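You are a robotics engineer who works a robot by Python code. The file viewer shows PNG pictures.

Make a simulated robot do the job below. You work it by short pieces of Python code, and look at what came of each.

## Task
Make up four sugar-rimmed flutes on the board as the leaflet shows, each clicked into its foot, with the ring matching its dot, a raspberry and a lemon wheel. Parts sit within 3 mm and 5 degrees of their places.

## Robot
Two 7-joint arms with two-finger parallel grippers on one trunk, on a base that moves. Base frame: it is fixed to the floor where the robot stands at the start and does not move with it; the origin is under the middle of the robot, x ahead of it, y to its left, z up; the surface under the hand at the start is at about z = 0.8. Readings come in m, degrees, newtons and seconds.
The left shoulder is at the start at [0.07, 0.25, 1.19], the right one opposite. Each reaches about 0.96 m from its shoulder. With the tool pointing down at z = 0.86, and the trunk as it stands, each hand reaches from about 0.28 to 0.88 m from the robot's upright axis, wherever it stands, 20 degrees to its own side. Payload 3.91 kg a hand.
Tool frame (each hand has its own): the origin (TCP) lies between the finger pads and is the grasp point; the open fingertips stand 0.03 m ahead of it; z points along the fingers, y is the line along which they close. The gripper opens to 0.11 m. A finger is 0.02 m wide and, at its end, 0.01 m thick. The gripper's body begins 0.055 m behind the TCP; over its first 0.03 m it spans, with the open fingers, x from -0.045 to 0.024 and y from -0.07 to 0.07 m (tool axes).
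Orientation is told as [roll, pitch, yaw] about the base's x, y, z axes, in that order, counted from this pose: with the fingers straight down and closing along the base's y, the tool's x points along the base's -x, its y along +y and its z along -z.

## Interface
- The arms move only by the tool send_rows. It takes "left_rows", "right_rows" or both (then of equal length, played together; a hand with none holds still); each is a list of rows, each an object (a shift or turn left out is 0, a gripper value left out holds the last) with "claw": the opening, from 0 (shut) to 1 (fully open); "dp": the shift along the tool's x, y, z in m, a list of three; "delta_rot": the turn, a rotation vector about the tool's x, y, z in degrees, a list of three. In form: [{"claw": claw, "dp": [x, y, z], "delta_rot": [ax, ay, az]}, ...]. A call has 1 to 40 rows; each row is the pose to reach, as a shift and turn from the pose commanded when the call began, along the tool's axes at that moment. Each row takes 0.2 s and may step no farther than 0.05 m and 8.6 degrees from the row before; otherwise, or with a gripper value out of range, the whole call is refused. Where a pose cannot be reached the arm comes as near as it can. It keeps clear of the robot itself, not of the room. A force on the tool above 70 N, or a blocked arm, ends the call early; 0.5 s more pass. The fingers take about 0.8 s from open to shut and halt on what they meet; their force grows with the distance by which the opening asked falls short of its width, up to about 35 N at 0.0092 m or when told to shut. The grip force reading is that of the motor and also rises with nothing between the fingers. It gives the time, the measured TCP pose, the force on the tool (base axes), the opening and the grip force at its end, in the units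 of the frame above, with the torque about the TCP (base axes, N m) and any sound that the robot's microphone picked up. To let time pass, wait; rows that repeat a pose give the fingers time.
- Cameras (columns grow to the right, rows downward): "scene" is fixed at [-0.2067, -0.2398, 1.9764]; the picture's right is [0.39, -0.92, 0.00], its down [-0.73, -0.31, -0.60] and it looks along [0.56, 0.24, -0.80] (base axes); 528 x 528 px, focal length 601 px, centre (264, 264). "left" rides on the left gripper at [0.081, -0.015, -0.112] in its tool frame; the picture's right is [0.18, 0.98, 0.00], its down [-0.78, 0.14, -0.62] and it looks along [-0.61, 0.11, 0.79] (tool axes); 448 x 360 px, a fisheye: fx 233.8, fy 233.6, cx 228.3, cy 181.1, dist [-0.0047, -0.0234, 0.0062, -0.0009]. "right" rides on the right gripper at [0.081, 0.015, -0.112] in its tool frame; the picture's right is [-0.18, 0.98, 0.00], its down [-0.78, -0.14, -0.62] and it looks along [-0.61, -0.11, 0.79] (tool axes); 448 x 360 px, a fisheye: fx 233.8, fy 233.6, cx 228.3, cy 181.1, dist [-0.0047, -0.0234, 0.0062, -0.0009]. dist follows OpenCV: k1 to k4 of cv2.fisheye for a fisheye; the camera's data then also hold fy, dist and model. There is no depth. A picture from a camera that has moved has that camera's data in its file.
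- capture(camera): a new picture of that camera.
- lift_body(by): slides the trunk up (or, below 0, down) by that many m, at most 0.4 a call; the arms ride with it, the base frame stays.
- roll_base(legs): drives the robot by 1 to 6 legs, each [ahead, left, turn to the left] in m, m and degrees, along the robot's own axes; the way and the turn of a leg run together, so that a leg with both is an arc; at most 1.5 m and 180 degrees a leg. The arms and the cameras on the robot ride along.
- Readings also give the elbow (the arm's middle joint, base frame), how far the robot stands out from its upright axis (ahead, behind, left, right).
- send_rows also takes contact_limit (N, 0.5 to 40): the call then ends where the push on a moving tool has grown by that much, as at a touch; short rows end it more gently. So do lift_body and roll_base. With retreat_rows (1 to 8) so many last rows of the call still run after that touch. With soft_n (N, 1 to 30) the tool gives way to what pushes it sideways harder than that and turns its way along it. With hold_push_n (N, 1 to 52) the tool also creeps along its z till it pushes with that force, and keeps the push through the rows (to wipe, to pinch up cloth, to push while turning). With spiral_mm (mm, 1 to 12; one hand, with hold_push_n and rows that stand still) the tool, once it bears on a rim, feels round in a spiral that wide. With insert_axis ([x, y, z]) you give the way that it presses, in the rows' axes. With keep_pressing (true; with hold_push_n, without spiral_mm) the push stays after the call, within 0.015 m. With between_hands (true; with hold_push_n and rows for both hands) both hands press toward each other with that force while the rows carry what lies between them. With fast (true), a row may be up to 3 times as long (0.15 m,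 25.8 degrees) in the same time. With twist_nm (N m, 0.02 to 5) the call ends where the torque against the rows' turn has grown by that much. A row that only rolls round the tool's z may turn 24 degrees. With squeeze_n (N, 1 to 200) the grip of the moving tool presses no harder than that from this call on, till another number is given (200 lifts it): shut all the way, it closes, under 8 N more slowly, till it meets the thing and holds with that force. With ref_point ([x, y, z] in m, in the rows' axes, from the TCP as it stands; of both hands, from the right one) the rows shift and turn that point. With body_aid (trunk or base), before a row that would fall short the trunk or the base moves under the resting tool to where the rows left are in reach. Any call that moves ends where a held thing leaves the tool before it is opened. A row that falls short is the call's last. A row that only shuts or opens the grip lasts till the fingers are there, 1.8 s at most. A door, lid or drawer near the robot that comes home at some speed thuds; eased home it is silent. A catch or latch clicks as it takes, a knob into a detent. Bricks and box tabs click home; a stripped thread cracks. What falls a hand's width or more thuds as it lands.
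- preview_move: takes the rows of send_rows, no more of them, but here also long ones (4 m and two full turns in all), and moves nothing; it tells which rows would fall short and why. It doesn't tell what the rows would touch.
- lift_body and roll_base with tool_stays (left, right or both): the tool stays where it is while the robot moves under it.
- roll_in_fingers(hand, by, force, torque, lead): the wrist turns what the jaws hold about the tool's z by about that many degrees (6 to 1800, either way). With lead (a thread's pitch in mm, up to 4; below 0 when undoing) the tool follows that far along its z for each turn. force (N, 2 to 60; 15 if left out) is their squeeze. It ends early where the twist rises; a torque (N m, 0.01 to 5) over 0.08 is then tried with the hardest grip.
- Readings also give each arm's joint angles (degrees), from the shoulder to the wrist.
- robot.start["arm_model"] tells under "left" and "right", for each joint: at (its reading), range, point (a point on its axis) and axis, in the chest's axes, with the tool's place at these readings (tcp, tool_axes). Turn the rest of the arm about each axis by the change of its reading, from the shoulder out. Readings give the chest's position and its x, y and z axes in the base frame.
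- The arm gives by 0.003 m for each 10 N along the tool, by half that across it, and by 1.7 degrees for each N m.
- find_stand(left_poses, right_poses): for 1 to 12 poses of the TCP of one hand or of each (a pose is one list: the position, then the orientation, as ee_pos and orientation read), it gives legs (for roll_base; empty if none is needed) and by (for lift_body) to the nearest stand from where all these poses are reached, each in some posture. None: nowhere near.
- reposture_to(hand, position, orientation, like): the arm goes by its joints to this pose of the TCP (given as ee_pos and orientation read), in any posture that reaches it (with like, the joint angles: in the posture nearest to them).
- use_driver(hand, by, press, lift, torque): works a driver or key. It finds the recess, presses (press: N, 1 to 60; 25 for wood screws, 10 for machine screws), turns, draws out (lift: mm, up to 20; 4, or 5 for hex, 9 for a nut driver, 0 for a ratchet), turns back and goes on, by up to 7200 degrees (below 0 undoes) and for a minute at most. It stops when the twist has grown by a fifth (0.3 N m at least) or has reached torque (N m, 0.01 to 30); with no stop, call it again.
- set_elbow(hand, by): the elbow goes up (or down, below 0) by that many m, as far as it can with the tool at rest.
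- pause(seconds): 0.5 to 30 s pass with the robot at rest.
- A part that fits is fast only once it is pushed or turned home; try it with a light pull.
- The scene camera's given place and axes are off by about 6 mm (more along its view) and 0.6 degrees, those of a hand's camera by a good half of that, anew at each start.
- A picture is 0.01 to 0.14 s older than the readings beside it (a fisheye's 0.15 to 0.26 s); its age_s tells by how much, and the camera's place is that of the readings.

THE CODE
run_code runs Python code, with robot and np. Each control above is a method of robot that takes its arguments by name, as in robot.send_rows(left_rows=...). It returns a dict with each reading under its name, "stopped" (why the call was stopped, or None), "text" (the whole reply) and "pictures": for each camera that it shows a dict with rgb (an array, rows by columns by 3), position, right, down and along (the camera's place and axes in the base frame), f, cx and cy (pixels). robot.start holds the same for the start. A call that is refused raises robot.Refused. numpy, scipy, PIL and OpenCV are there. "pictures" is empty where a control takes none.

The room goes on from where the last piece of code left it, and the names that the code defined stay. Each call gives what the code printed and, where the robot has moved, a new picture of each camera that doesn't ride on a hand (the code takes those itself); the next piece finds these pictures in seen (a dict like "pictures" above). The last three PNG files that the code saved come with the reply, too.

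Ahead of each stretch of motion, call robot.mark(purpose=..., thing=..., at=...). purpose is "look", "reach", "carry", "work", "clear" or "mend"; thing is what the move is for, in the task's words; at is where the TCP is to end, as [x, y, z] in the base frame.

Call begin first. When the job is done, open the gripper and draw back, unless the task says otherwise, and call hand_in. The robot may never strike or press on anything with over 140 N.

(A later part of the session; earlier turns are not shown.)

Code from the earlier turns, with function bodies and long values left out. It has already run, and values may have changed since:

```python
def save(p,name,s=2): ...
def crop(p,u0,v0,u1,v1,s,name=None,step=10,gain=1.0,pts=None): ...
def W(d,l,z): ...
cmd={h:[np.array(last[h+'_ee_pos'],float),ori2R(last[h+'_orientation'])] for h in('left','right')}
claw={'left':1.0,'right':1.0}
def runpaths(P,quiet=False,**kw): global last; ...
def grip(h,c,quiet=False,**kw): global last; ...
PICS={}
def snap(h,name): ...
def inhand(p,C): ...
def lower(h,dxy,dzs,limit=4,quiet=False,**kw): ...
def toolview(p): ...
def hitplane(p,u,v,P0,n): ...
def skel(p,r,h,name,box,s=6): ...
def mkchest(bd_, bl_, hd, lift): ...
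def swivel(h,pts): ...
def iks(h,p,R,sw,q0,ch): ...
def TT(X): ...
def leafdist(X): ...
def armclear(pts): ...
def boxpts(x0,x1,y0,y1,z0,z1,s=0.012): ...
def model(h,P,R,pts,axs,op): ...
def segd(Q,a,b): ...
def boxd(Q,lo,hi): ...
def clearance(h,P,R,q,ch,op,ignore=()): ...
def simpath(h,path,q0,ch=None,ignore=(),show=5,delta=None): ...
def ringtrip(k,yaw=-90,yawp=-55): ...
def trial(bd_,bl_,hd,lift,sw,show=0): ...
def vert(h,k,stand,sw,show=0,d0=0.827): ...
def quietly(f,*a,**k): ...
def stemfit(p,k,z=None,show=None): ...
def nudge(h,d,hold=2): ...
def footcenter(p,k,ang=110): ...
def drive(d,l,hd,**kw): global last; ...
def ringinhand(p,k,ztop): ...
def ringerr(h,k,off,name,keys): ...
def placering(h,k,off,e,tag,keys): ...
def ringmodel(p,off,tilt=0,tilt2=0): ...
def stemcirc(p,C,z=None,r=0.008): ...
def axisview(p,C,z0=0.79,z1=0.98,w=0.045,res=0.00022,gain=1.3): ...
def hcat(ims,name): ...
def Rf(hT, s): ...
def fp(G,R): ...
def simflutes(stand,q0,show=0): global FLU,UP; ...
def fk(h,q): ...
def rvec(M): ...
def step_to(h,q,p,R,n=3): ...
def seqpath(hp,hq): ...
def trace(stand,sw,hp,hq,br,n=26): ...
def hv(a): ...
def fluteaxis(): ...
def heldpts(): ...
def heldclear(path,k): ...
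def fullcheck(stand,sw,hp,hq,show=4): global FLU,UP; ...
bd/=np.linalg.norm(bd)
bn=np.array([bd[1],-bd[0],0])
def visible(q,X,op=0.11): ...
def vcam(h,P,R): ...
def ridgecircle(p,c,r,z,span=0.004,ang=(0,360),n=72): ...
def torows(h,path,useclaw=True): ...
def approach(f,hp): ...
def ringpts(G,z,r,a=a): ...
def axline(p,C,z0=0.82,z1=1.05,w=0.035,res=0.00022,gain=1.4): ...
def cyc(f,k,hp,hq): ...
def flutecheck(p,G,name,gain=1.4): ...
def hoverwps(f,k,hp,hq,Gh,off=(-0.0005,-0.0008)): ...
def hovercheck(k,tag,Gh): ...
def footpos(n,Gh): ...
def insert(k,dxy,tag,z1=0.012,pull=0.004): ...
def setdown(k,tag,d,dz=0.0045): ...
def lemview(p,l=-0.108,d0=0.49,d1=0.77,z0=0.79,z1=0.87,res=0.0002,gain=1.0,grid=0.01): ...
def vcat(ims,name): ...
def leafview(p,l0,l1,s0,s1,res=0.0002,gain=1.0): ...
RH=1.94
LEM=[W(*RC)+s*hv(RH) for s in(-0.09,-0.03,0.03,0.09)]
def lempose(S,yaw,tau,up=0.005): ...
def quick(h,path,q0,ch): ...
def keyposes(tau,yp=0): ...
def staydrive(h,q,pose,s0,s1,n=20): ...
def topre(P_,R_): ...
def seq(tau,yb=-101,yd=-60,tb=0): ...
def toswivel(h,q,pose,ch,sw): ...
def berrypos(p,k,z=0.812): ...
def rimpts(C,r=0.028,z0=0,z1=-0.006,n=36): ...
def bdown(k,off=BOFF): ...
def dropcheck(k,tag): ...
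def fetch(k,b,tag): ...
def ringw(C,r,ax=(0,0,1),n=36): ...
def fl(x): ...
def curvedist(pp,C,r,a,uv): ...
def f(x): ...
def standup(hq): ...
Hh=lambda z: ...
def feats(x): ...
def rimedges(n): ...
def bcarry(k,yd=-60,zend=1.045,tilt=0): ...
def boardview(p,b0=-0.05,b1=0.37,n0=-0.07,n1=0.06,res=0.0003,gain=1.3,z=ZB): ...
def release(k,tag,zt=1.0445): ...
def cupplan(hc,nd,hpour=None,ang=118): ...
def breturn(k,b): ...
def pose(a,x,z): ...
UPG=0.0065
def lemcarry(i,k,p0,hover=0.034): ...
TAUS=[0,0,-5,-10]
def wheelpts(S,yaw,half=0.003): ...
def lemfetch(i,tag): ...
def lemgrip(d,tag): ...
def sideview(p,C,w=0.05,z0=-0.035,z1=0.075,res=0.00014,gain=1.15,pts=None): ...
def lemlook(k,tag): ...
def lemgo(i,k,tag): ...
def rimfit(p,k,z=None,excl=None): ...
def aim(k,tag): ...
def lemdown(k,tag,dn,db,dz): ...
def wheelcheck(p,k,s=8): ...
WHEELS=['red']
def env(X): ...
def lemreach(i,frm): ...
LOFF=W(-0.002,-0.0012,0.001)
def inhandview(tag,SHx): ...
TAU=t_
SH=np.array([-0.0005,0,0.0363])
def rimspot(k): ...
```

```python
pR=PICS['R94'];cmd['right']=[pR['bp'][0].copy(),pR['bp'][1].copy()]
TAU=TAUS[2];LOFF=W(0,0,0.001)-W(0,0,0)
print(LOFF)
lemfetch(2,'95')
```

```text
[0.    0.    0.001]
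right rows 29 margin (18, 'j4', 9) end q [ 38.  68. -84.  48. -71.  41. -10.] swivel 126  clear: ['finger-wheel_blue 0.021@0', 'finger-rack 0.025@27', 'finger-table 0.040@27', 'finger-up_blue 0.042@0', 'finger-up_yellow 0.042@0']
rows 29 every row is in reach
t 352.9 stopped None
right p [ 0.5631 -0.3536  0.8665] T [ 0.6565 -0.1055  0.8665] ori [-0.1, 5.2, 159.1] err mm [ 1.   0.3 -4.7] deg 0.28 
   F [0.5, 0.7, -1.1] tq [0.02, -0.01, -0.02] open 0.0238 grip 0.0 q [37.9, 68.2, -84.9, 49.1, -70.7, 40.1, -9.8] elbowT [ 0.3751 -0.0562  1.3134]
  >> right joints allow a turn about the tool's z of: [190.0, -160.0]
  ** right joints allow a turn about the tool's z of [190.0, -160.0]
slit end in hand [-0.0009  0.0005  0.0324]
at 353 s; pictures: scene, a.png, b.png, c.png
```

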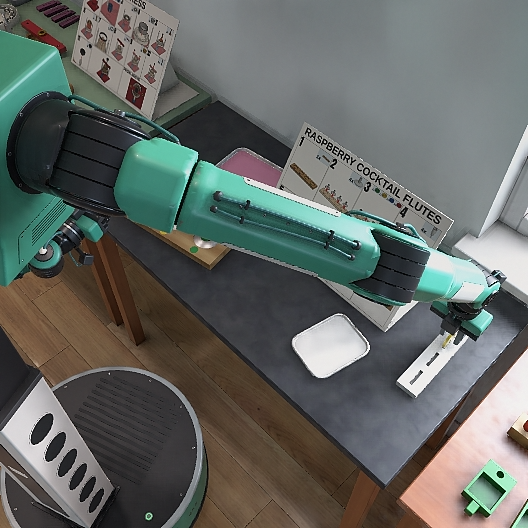

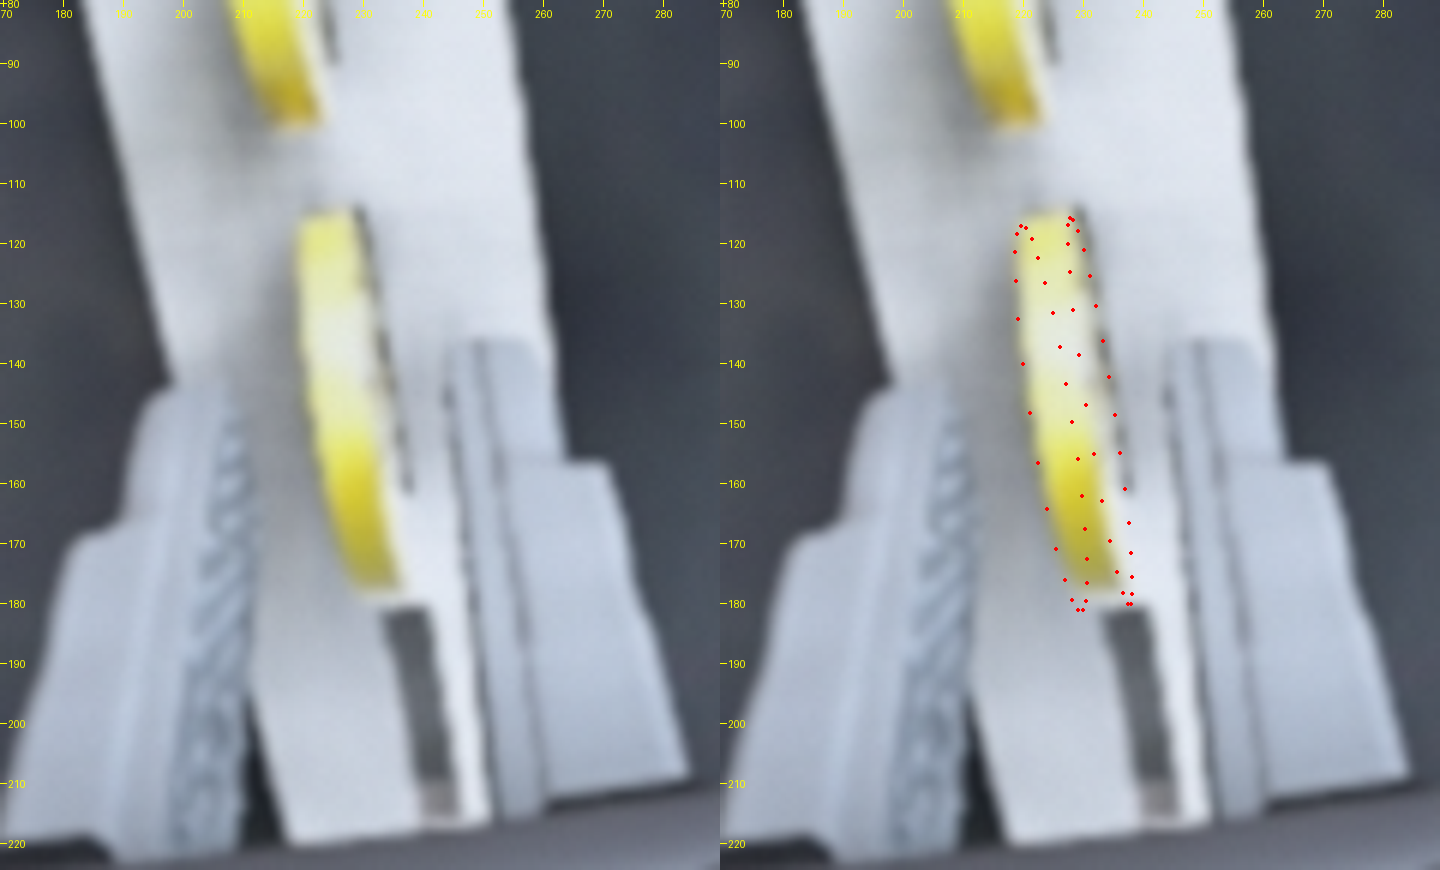

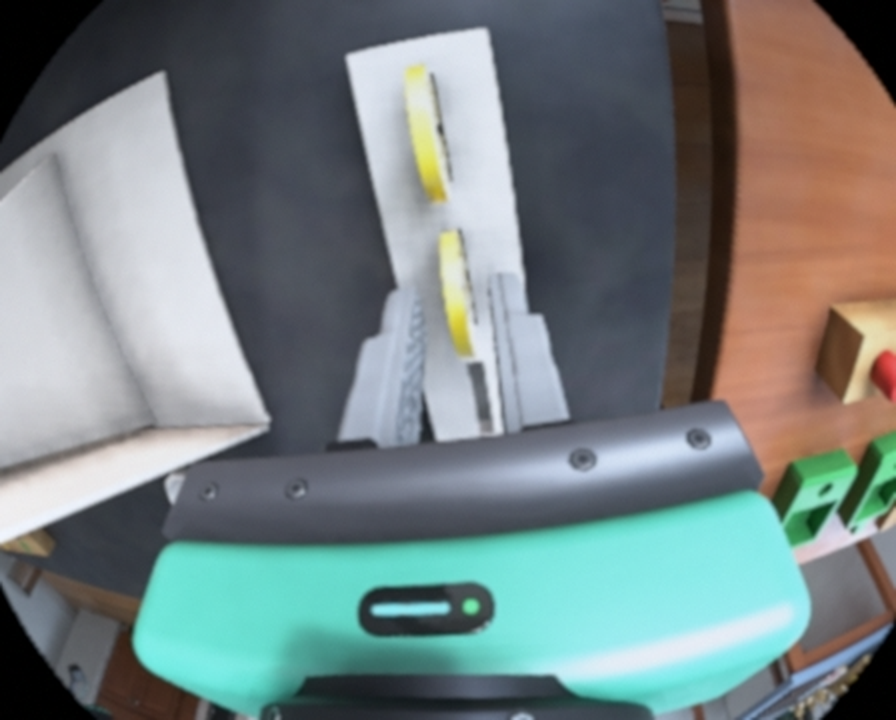

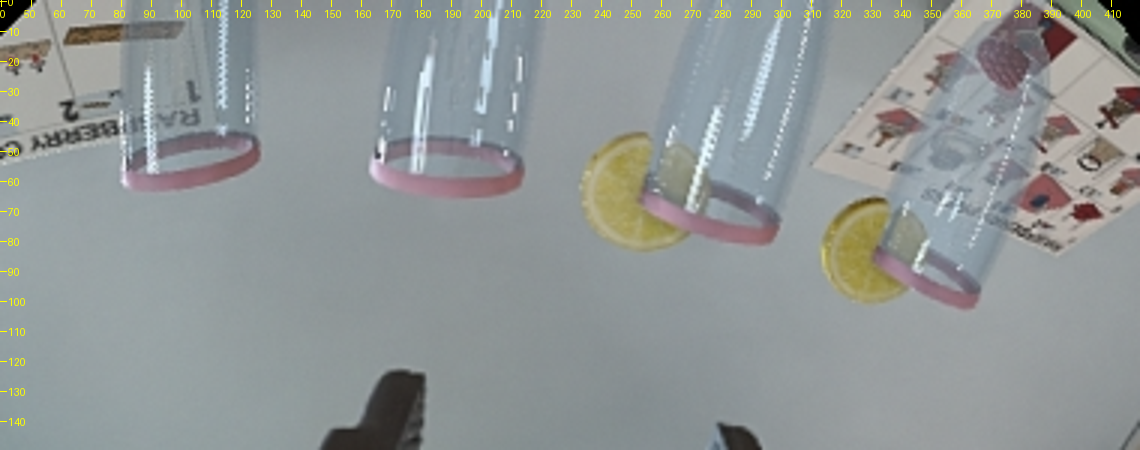

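```python
pR=lemgrip([0.0005,0,-0.0035],'96')
SH=inhand(pR,LEM[2]);print(SH)
SH=SH*[1,0,1]
hcat([inhandview('96',SH),inhandview('96',SH+[0.0015,0,0]),crop(pR,195,100,265,195,7)],'a.png')
```

```text
t 354.5 stopped None
right p [ 0.5628 -0.3546  0.8705] T [ 0.6566 -0.1065  0.8705] ori [-0.2, 4.7, 159.2] err mm [ 0.6 -0.6 -4.2] deg 0.45 
   F [0.4, -0.1, -0.3] tq [-0.01, 0.01, 0.0] open 0.0043 grip 25.3 q [38.1, 68.4, -84.8, 49.1, -70.6, 40.9, -10.0] elbowT [ 0.3724 -0.055   1.3119]
  >> right joints allow a turn about the tool's z of: [190.0, -160.0]
  ** left_mean force [0.11, 0.23, -0.17]
  ** right_mean force [0.09, -0.21, 0.02]
  ** right joints allow a turn about the tool's z of [190.0, -160.0]
[-0.0011 -0.0007  0.0366]
at 354 s; pictures: scene, a.png
```

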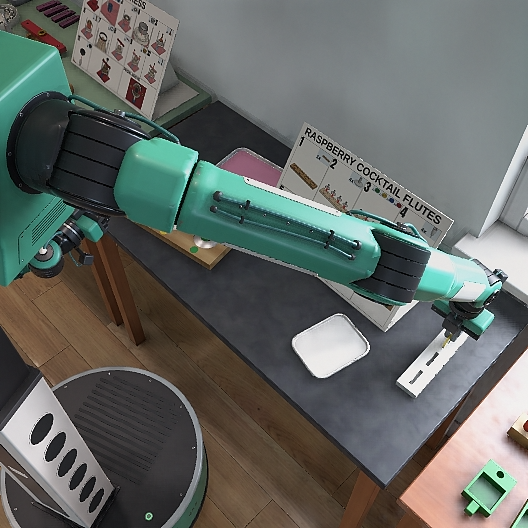

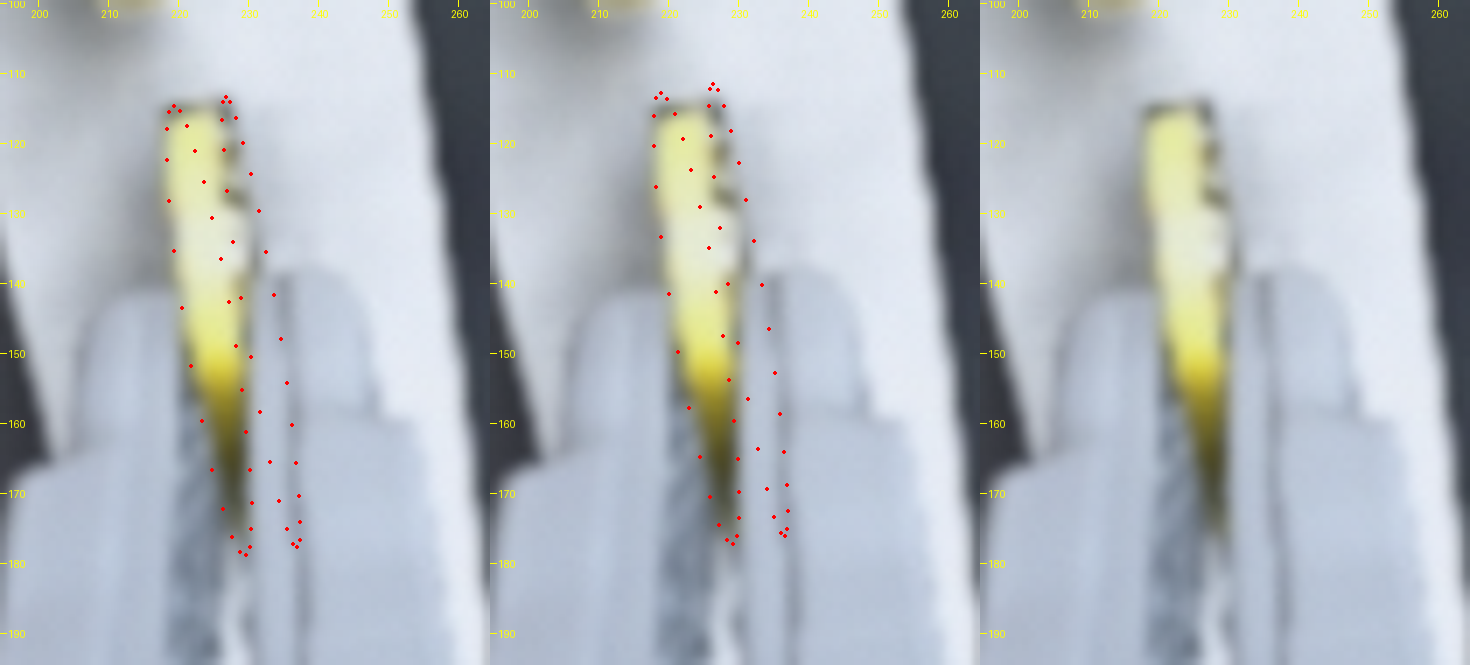

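```python
pR,pL=lemgo(2,'yellow','97')
e,C=aim('yellow','97')
inhandview('97',SH).save('b.png') if hasattr(inhandview('97',SH),'save') else hcat([inhandview('97',SH)],'b.png')
```

```text
right rows 28 margin (18, 'j4', 15) end q [  61.   32.  -84.  112. -116.   85.    0.] swivel 76  clear: ['finger-rack 0.031@0', 'finger-up_green 0.040@26', 'finger-up_yellow 0.040@26', 'finger-table 0.046@0', 'body-leaf 0.058@0']
rows 28 every row is in reach
t 360.3 stopped None
right p [0.637  0.3318 1.0791] T [0.4567 0.5543 1.0791] ori [0.2, 5.3, -103.9] err mm [-0.6 -0.3 -1.3] deg 0.36 
   F [-0.7, -0.5, -0.5] tq [-0.01, -0.02, 0.0] open 0.0043 grip 10.8 q [59.9, 32.6, -83.2, 113.0, -117.3, 85.4, 0.4] elbowT [0.499  0.1691 1.2734]
  >> right joints allow a turn about the tool's z of: [190.0, -180.0]
  ** right joints allow a turn about the tool's z of [190.0, -180.0]
slit end - rim spot (n,b,z) [-0.4 -0.5 31.9] yaw err 0.0 lean 0.2
yellow rim centre - recess (n,b) [0.4 0.6] r 0.0265 n 72 res 0.00009 | slit - wall (n,b,z) [-0.8 -1.6 31.9]
at 360 s; pictures: scene, a.png, b.png
```

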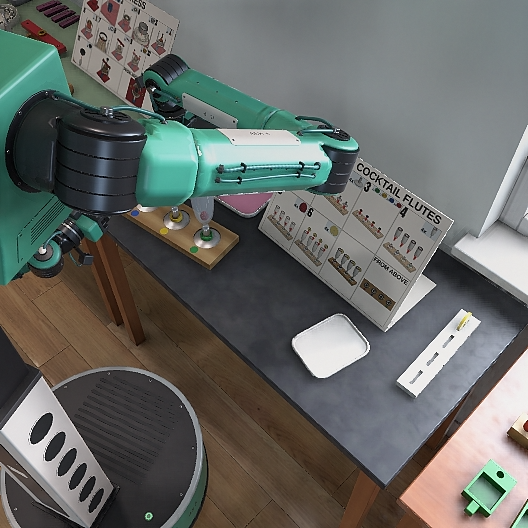

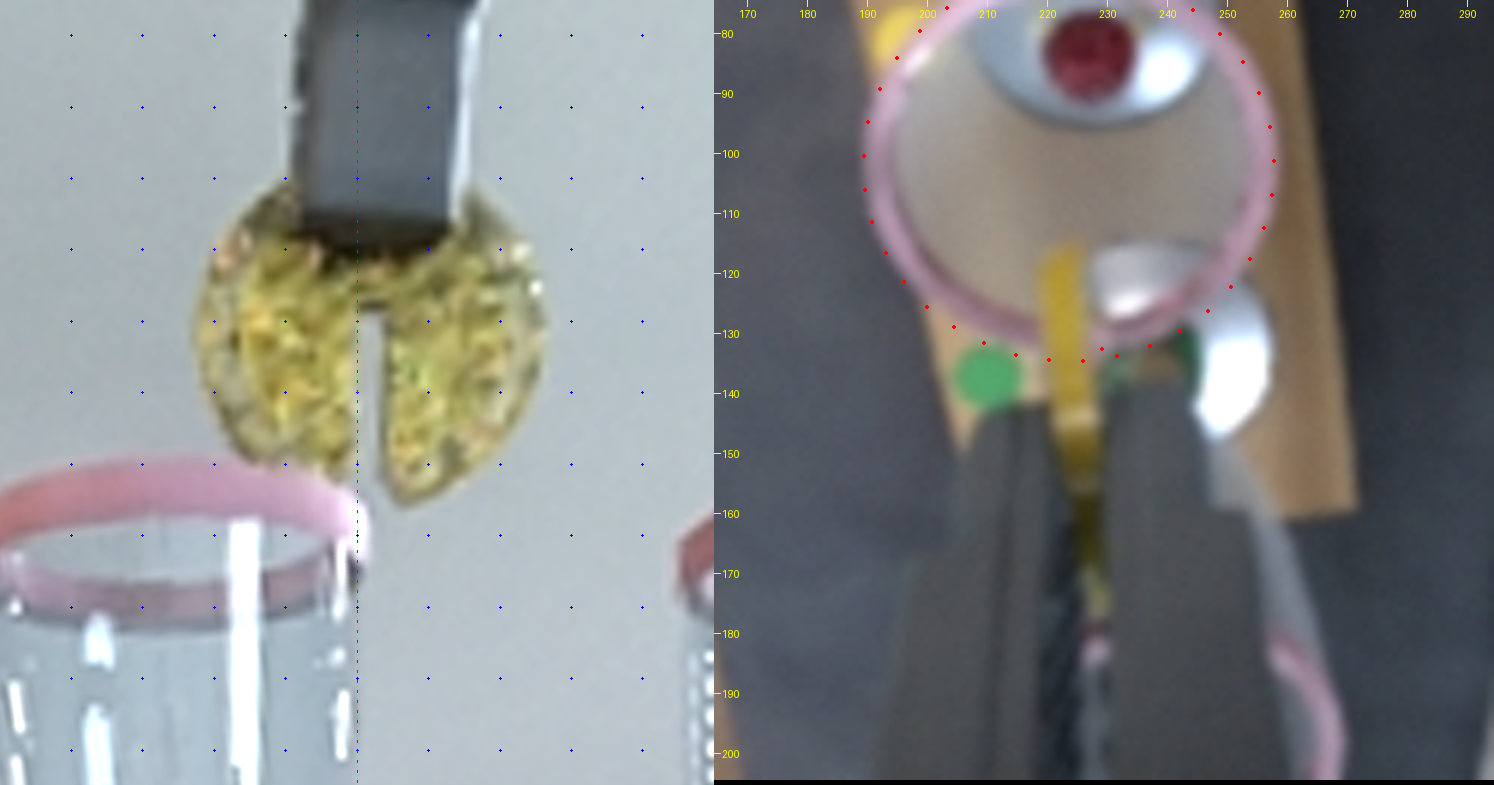

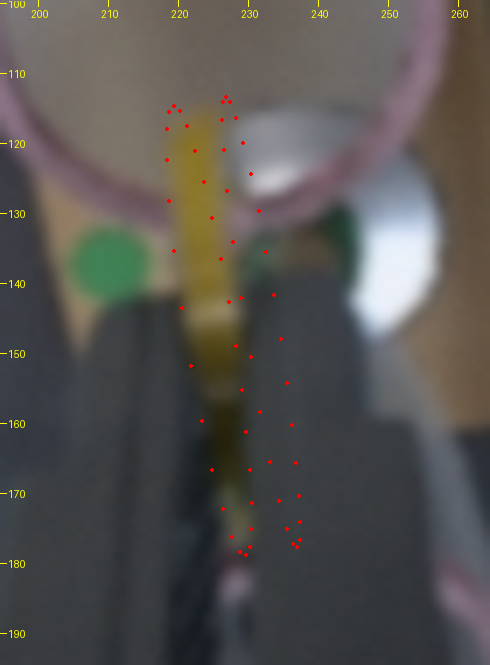

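```python
r=lemdown('yellow','98',0.0016,0.0018,0.0304)
```

```text
t 362.9 stopped stopped in row 10 (right hand): the force on the tool changed by as much as was asked; the commanded pose now lies on the row's line, as far along as the tool got
right p [0.6401 0.3338 1.0485] T [0.4588 0.5574 1.0485] ori [0.2, 5.3, -103.9] err mm [ 0.5  0.4 -1.5] deg 0.36 
   F [0.5, -0.3, -0.2] tq [-0.01, 0.0, 0.02] open 0.0043 grip 10.4 q [57.9, 32.1, -84.6, 110.2, -119.7, 82.8, -1.0] elbowT [0.4932 0.1702 1.2594]
  >> right joints allow a turn about the tool's z of: [210.0, -180.0]
  >> stopped in row 10 (right hand): the force on the tool changed by as much as was asked; the commanded pose now lies on the row's line, as far along as the tool got
  ** right joints allow a turn about the tool's z of [210.0, -180.0]
  ** stopped in row 10 (right hand) the force on the tool changed by as much as was asked; the commanded pose now lies on the row's line, as far along as the tool got
slit end - rim spot (n,b,z) [2.  2.  1.9] yaw err 0.0 lean 0.2
yellow rim centre - recess (n,b) [-0.6  0.7] r 0.0267 n 66 res 0.00009 | slit - wall (n,b,z) [2.6 0.8 1.9]
at 363 s; pictures: scene, a.png
```

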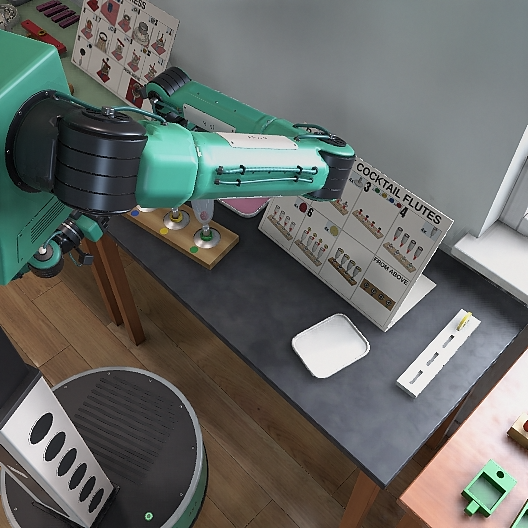

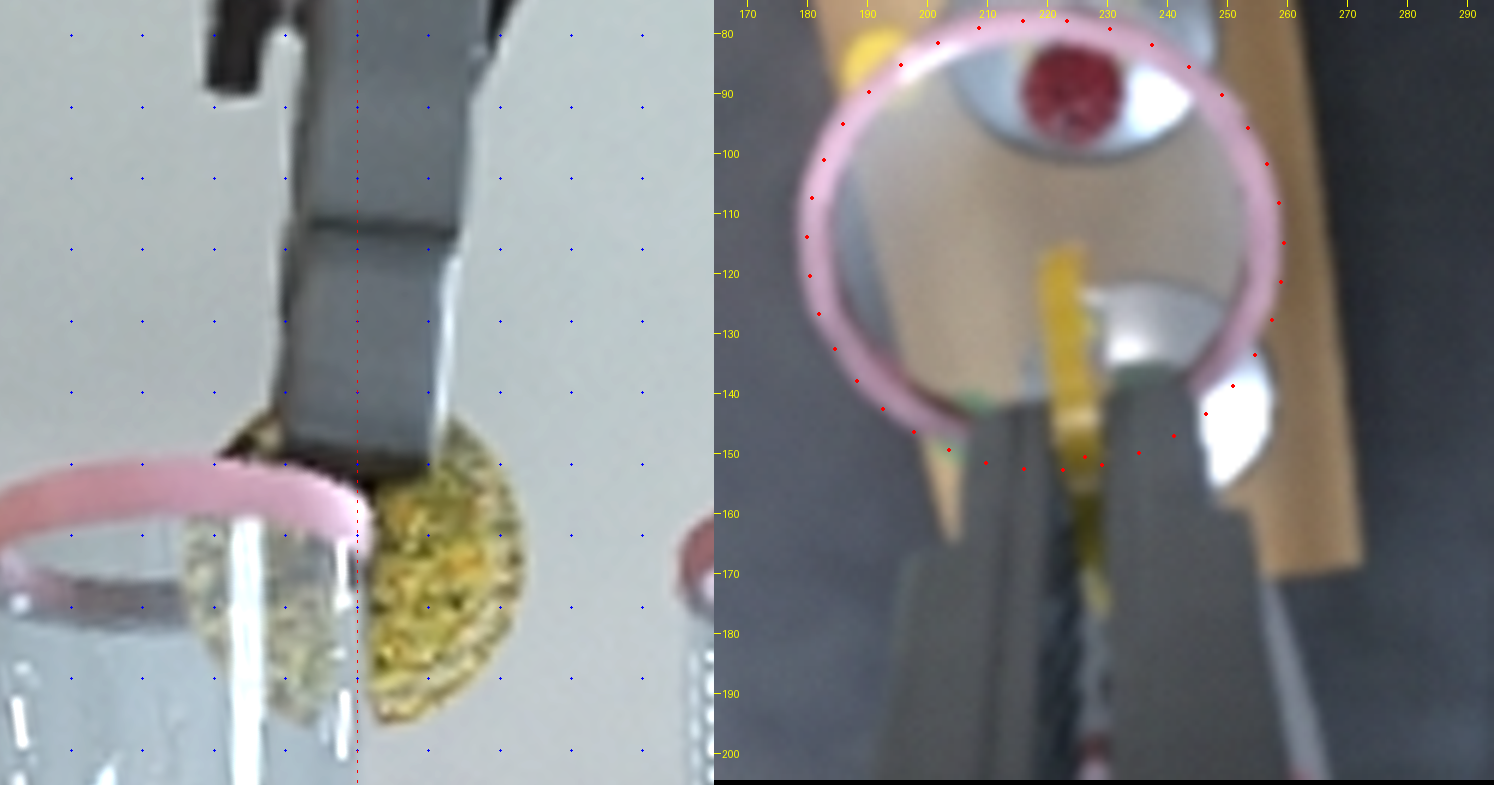

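```python
c1=wheelcheck(PICS['R98'],'yellow');c2=wheelcheck(PICS['R93'],'blue')
print('blue at seat');aim('blue','93')
hcat([c1,c2],'a.png')
pL=snap('left','L98b')
hcat([crop(PICS['L93'],140,20,390,130,6)],'b.png');hcat([crop(pL,140,20,390,130,6)],'c.png')
print(bn,bd)
```

```text
yellow wheel off the line 0.4 mm, yaw -2.7 deg, rows 49
blue wheel off the line -2.1 mm, yaw -3.2 deg, rows 55
blue at seat
blue rim centre - recess (n,b) [-0.5 -1.7] r 0.0267 n 58 res 0.00007 | slit - wall (n,b,z) [0.  0.7 2.5]
[ 0.9708 -0.2401  0.    ] [0.2401 0.9708 0.    ]
at 363 s; pictures: a.png, b.png, c.png
```

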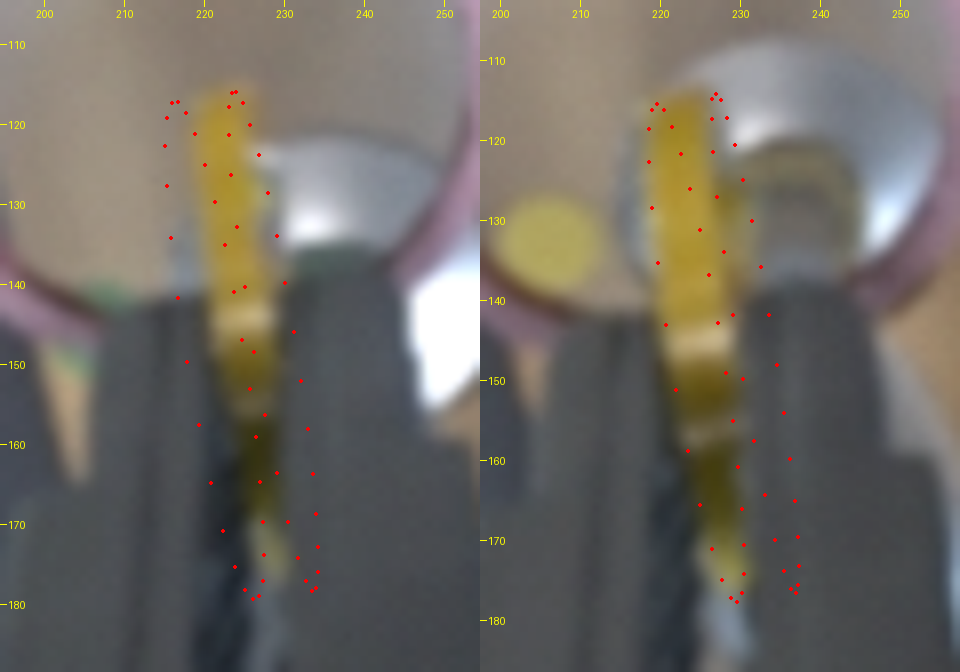

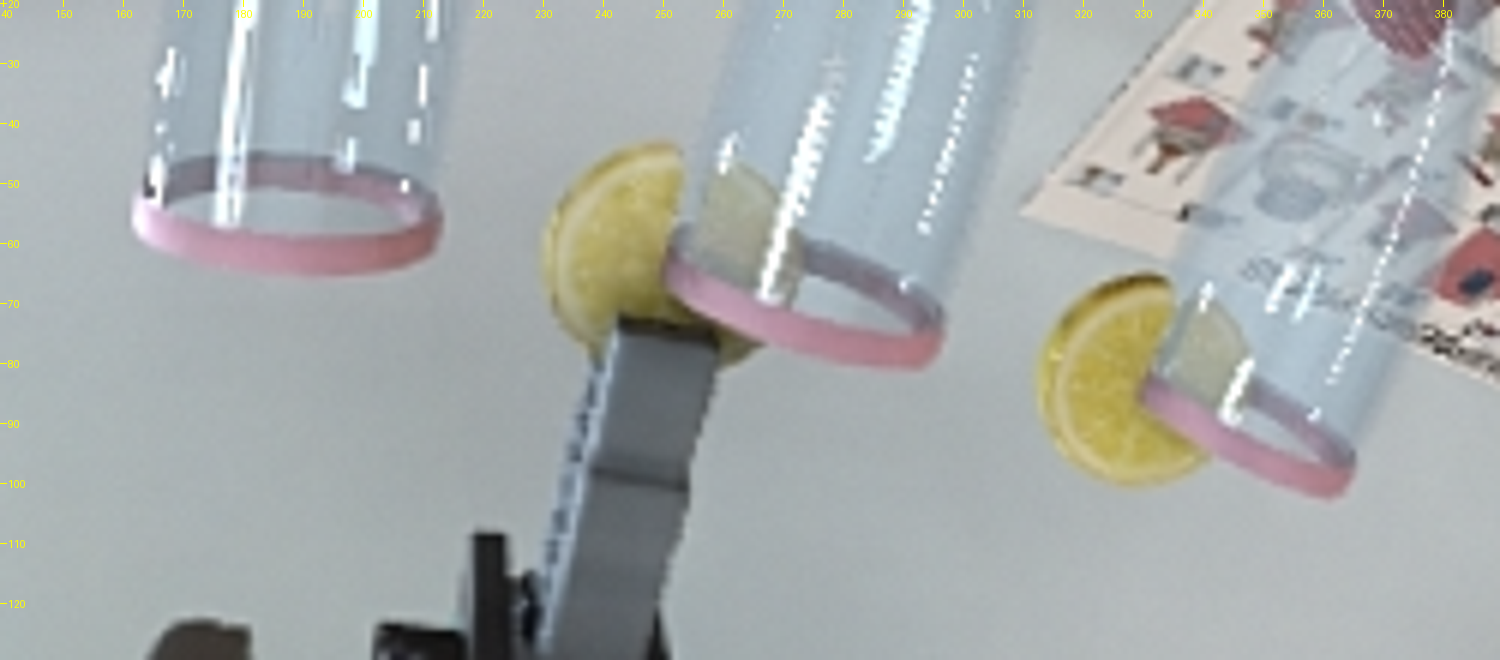

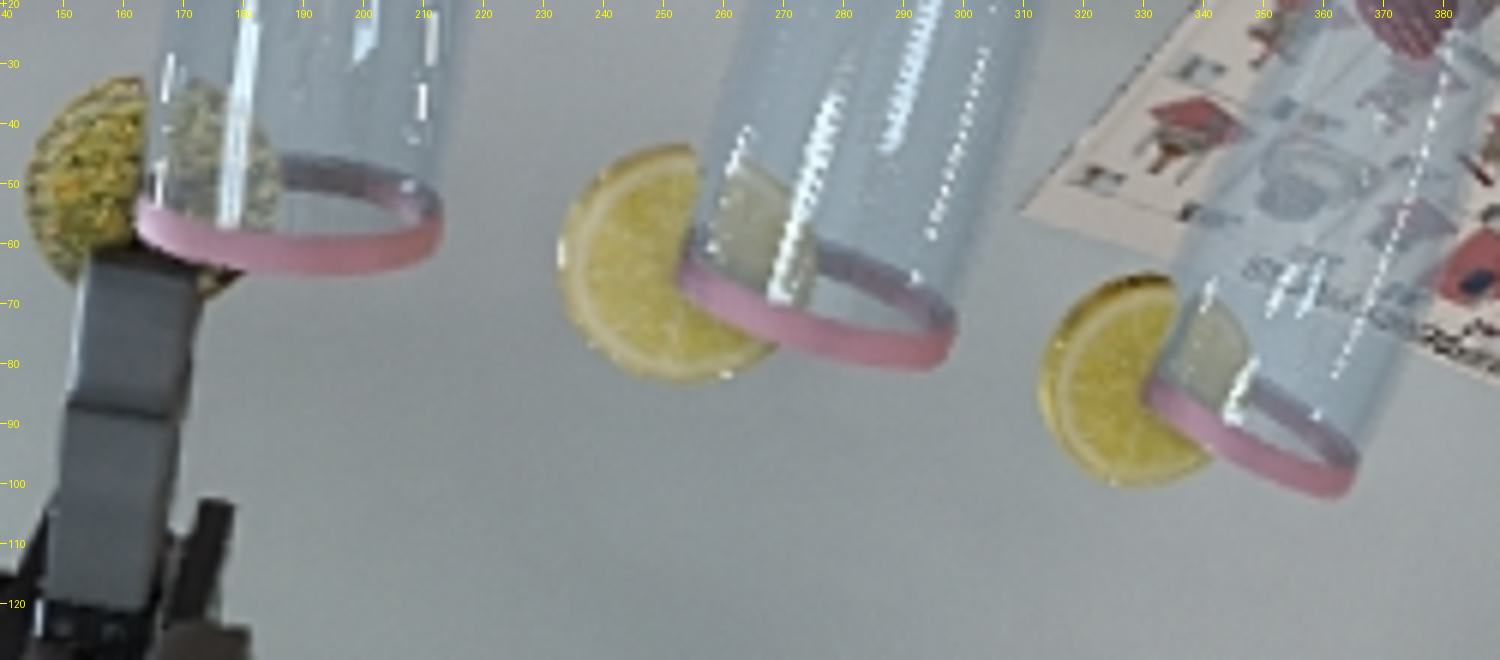

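```python
c=cmd['right'][0]-0.001*bn;R_=cmd['right'][1].copy();cl=claw['right']
robot.mark(purpose='work',thing='lemon wheel',at=[float(x) for x in c])
runpaths({'right':[(c,R_,cl),(c,R_,cl)]},True)
p=snap('right','R99');aim('yellow','99')
robot.mark(purpose='clear',thing='lemon wheel',at=[float(x) for x in cmd['right'][0]+[0,0,0.026]])
grip('right',0.014)
runpaths({'right':[(cmd['right'][0]+[0,0,z],cmd['right'][1],claw['right']) for z in(0.003,0.010,0.018,0.024,0.026)]})
lemlook('yellow','100')
hcat([wheelcheck(PICS['R100'],'yellow')],'b.png')
```

```text
yellow rim centre - recess (n,b) [-1.8 -0.7] r 0.0268 n 66 res 0.00010 | slit - wall (n,b,z) [2.6 0.8 2.1]
t 364.0 stopped None
right p [0.6389 0.3333 1.0489] T [0.4579 0.5564 1.0489] ori [0.2, 5.3, -103.9] err mm [ 0.3 -0.4  0.4] deg 0.36 
   F [-0.6, 0.0, -0.7] tq [-0.04, 0.01, -0.01] open 0.0143 grip 0.0 q [57.8, 32.0, -84.5, 110.3, -119.6, 82.9, -0.9] elbowT [0.4932 0.1702 1.2594]
  >> right joints allow a turn about the tool's z of: [210.0, -180.0]
  ** left_mean force [-0.6, 0.02, -0.08]
  ** right_mean force [0.24, 0.34, -0.13]
  ** right joints allow a turn about the tool's z of [210.0, -180.0]
t 365.3 stopped None
right p [0.639  0.3331 1.0748] T [0.4581 0.5563 1.0748] ori [0.2, 5.3, -103.9] err mm [ 0.4 -0.6  0.3] deg 0.36 
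   F [-0.5, 0.3, 0.2] tq [0.03, 0.04, 0.0] open 0.0143 grip 0.1 q [59.6, 32.4, -83.2, 112.5, -117.5, 85.2, 0.1] elbowT [0.4984 0.1723 1.2762]
  >> right joints allow a turn about the tool's z of: [200.0, -180.0]
  ** right joints allow a turn about the tool's z of [200.0, -180.0]
slit end - rim spot (n,b,z) [ 0.9  0.9 28.2] yaw err 0.0 lean 0.2
yellow wheel off the line -0.0 mm, yaw 0.8 deg, rows 50
at 365 s; pictures: scene, a.png, b.png
```

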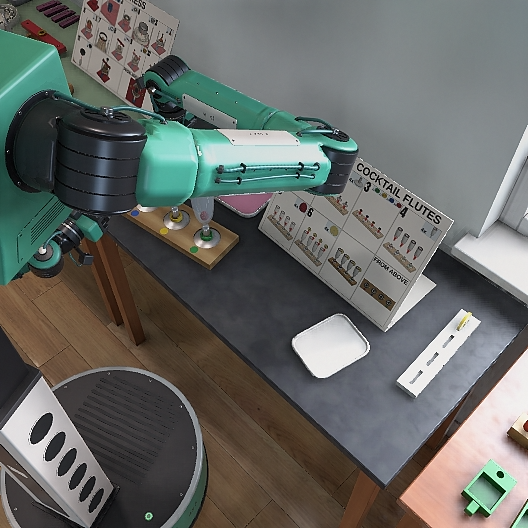

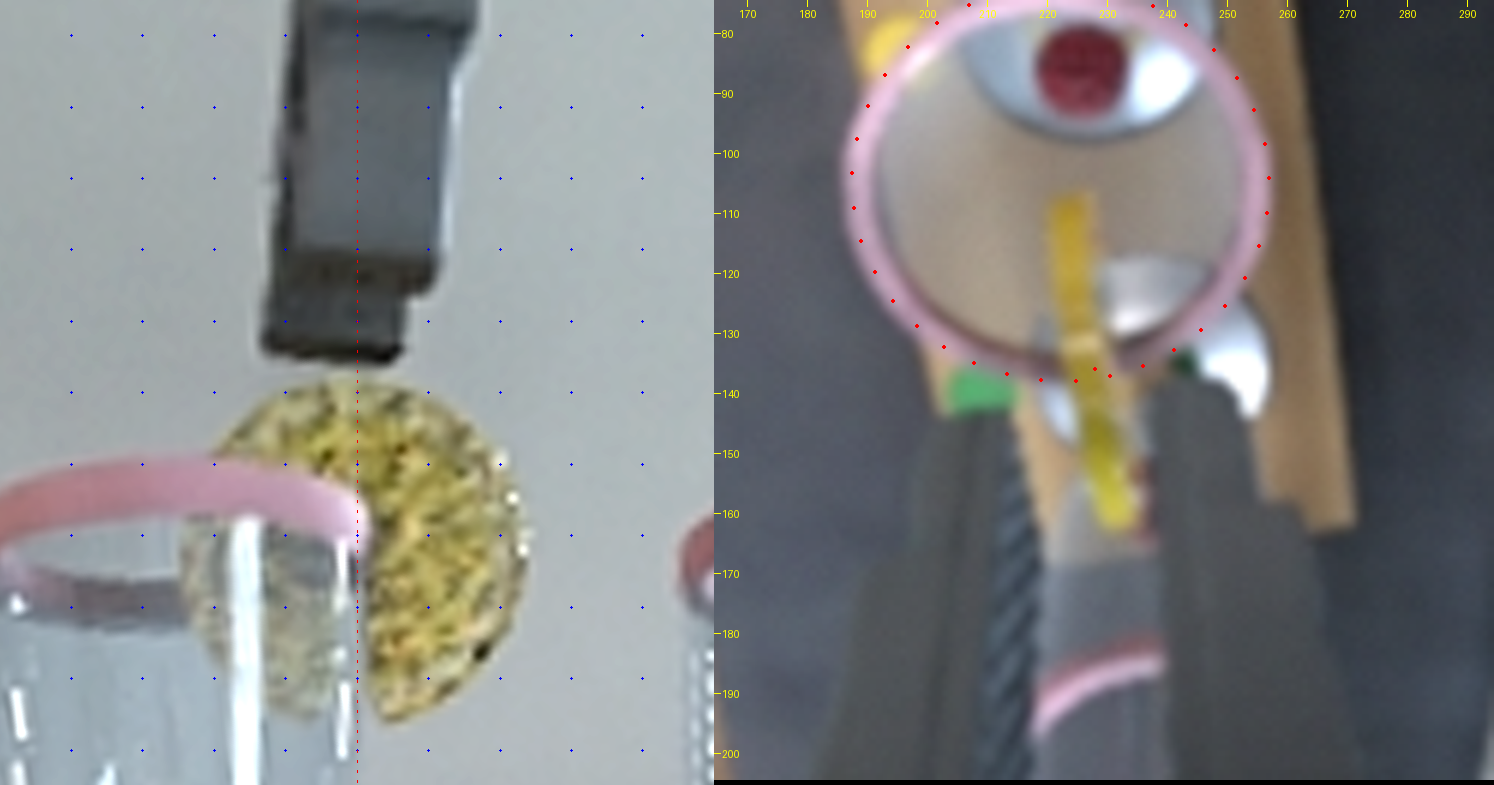

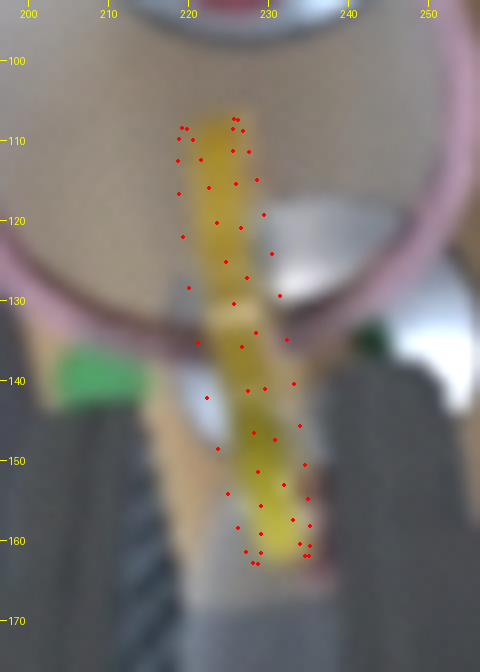

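```python
WHEELS.append('yellow')
pR=PICS['R100'];cmd['right']=[pR['bp'][0].copy(),pR['bp'][1].copy()]
TAU=TAUS[3];LOFF=np.array([0,0,0.004])
lemfetch(3,'101')
```

```text
right rows 28 margin (17, 'j4', 6) end q [ 39.  60. -77.  34. -71.  43. -18.] swivel 117  clear: ['finger-wheel_yellow 0.019@0', 'finger-rack 0.028@26', 'finger-up_green 0.039@0', 'finger-up_yellow 0.039@0', 'finger-table 0.043@26']
rows 28 every row is in reach
t 371.8 stopped None
right p [ 0.6179 -0.3741  0.8737] T [ 0.715  -0.1029  0.8737] ori [-0.1, 10.0, 159.2] err mm [ 2.3  0.5 -0.1] deg 0.29 
   F [-0.6, -0.3, 0.9] tq [-0.01, 0.0, 0.0] open 0.0228 grip 0.0 q [39.5, 61.4, -78.2, 36.5, -70.9, 42.4, -16.7] elbowT [ 0.396  -0.0249  1.2871]
  >> right joints allow a turn about the tool's z of: [190.0, -150.0]
  ** right joints allow a turn about the tool's z of [190.0, -150.0]
slit end in hand [-0.0033  0.0011  0.0392]
at 372 s; pictures: scene, a.png, b.png, c.png
```

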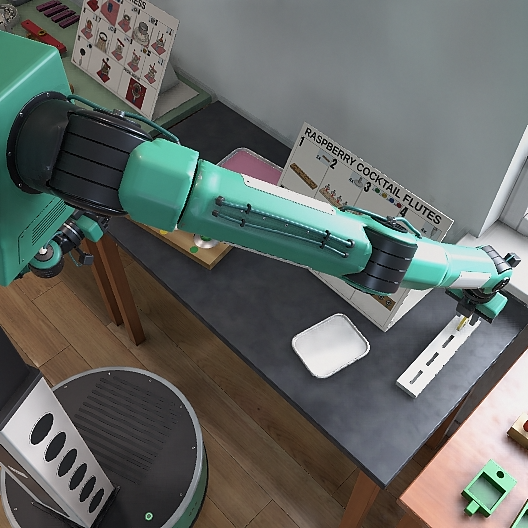

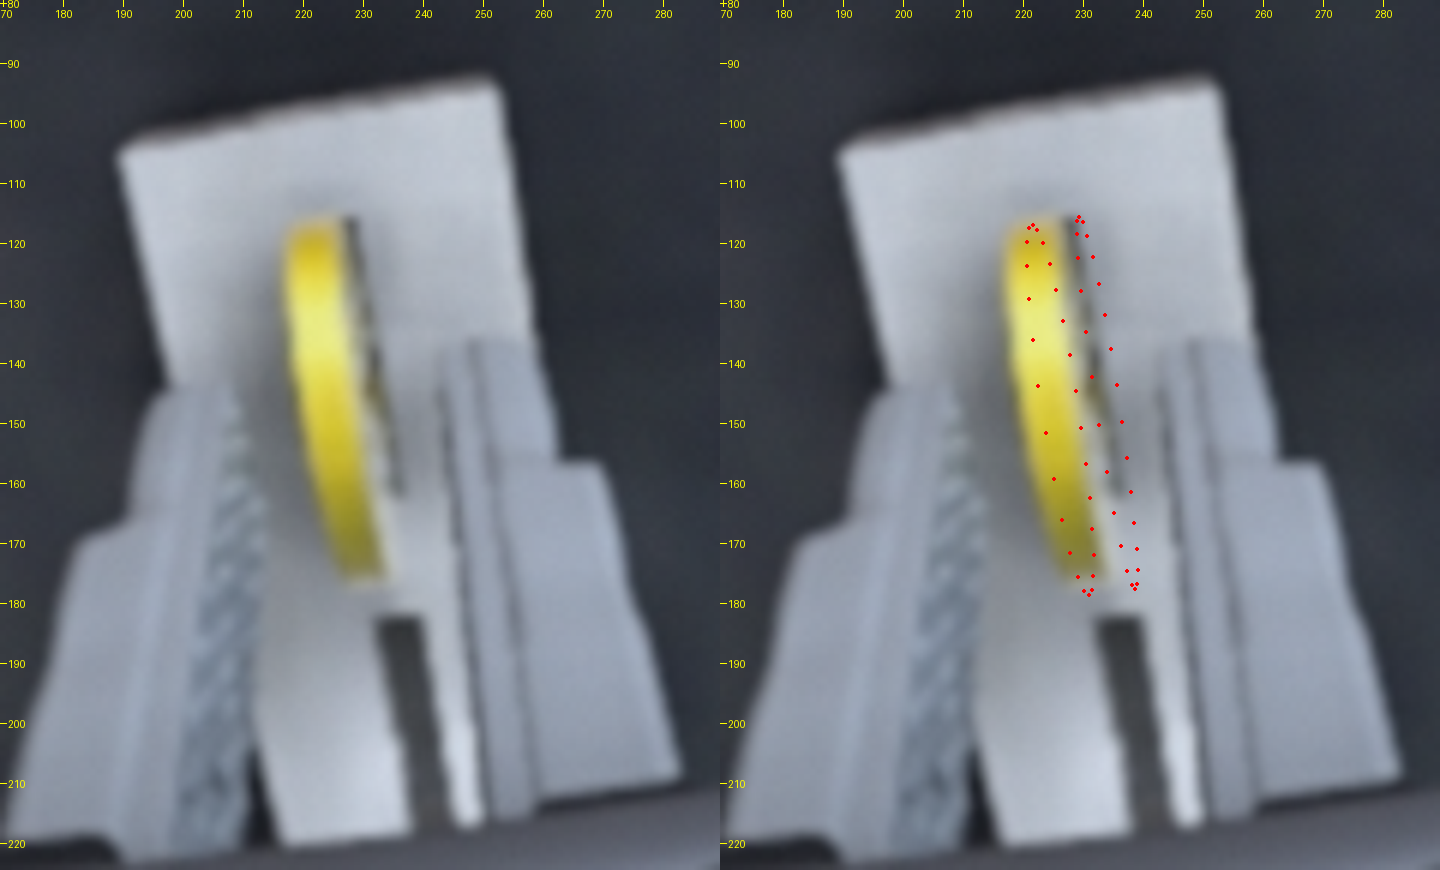

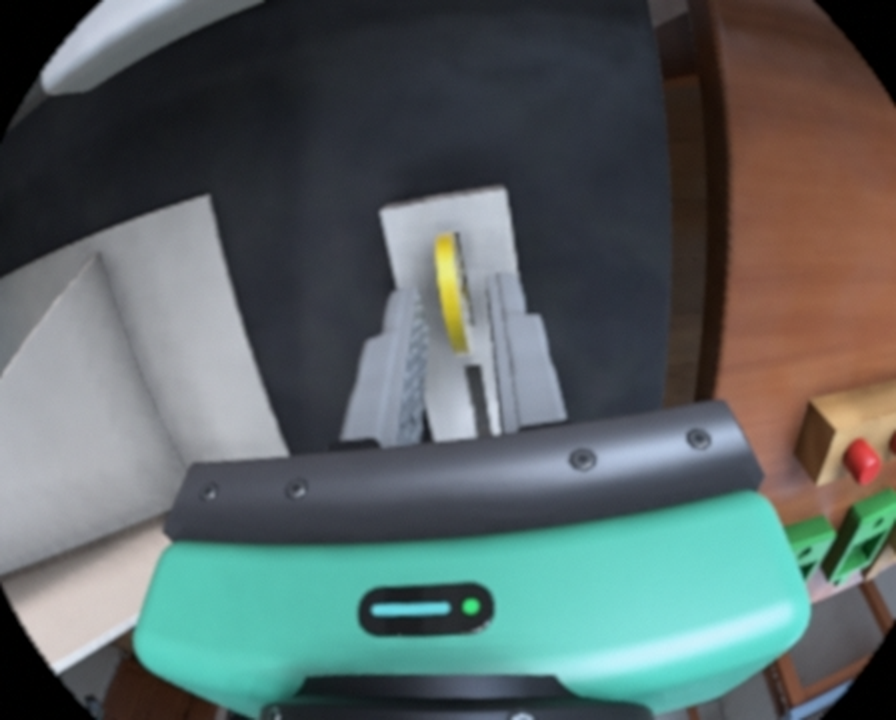

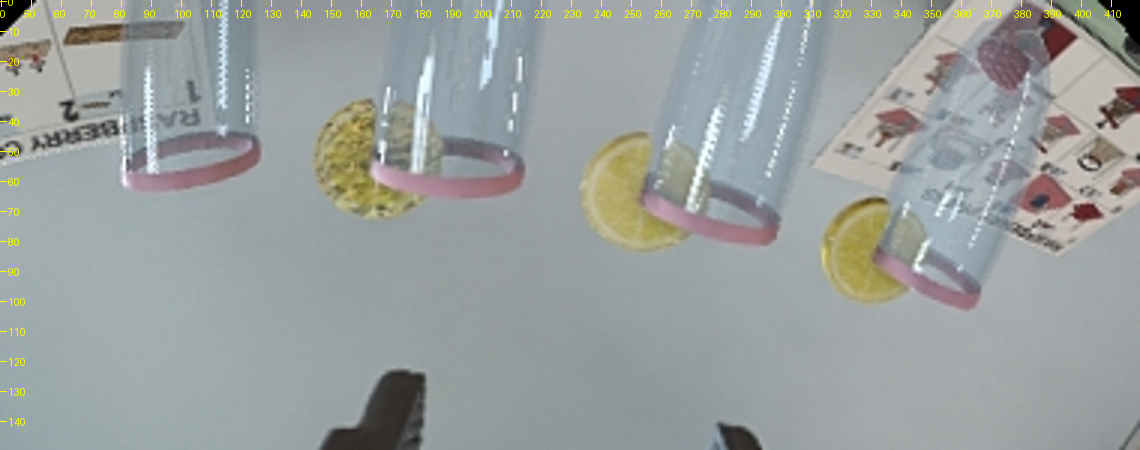

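```python
pR=lemgrip([-0.0015,-0.001,0.002],'102')
SH=inhand(pR,LEM[3]);print(SH)
SH=SH*[1,0,1]
hcat([inhandview('102',SH),crop(pR,195,100,265,195,7)],'a.png')
```

```text
t 373.9 stopped None
right p [ 0.6148 -0.3742  0.8701] T [ 0.7121 -0.1042  0.8701] ori [0.0, 9.6, 159.1] err mm [-0.1 -1.  -1.5] deg 0.43 
   F [-0.6, 0.7, -0.2] tq [0.02, 0.0, 0.0] open 0.0044 grip 10.4 q [39.2, 61.2, -78.2, 36.4, -70.9, 42.3, -16.6] elbowT [ 0.394  -0.0225  1.2822]
  >> right joints allow a turn about the tool's z of: [190.0, -150.0]
  ** left_mean force [0.31, -0.24, -0.01]
  ** right_mean force [0.1, -0.09, 0.19]
  ** right joints allow a turn about the tool's z of [190.0, -150.0]
[-0.0003  0.0001  0.0374]
at 374 s; pictures: scene, a.png
```

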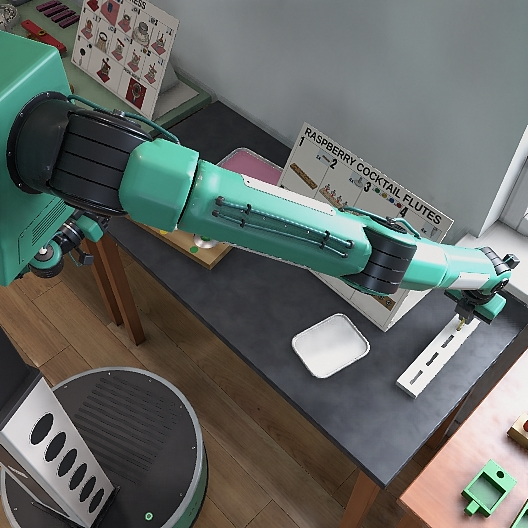

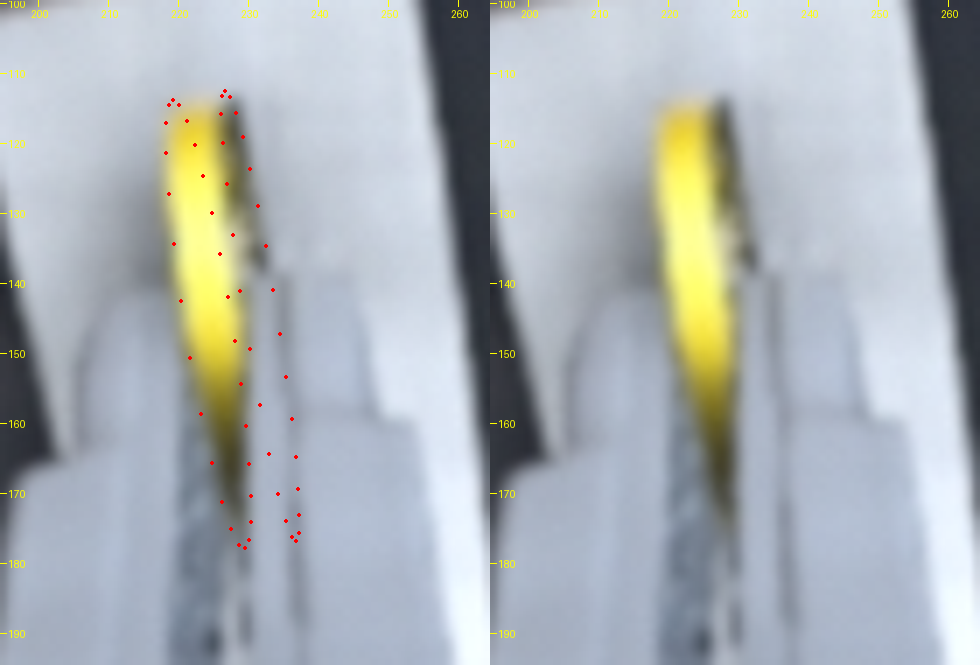

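```python
pR,pL=lemgo(3,'green','103')
e,C=aim('green','103')
hcat([inhandview('103',SH)],'b.png')
```

```text
right rows 28 margin (16, 'j4', 17) end q [  54.   49.  -77.  121. -116.   79.  -10.] swivel 79  clear: ['finger-rack 0.028@0', 'finger-up_green 0.039@26', 'finger-table 0.043@0', 'body-leaf 0.048@4', 'wrist-leaf 0.062@0']
rows 28 every row is in reach
t 380.2 stopped None
right p [0.6144 0.2335 1.0804] T [0.4743 0.455  1.0804] ori [0.0, 10.2, -104.0] err mm [1.4 0.9 0.4] deg 0.23 
   F [-0.4, -0.2, -0.5] tq [-0.01, -0.01, -0.01] open 0.0044 grip 9.6 q [53.7, 50.0, -77.1, 121.4, -116.0, 78.4, -9.1] elbowT [0.4607 0.0536 1.2858]
  >> right joints allow a turn about the tool's z of: [210.0, -170.0]
  ** right joints allow a turn about the tool's z of [210.0, -170.0]
slit end - rim spot (n,b,z) [ 0.6  2.6 33.2] yaw err 0.1 lean 0.0
green rim centre - recess (n,b) [-1.3 -1.8] r 0.0266 n 79 res 0.00012 | slit - wall (n,b,z) [ 2.   3.8 33.2]
at 380 s; pictures: scene, a.png, b.png
```

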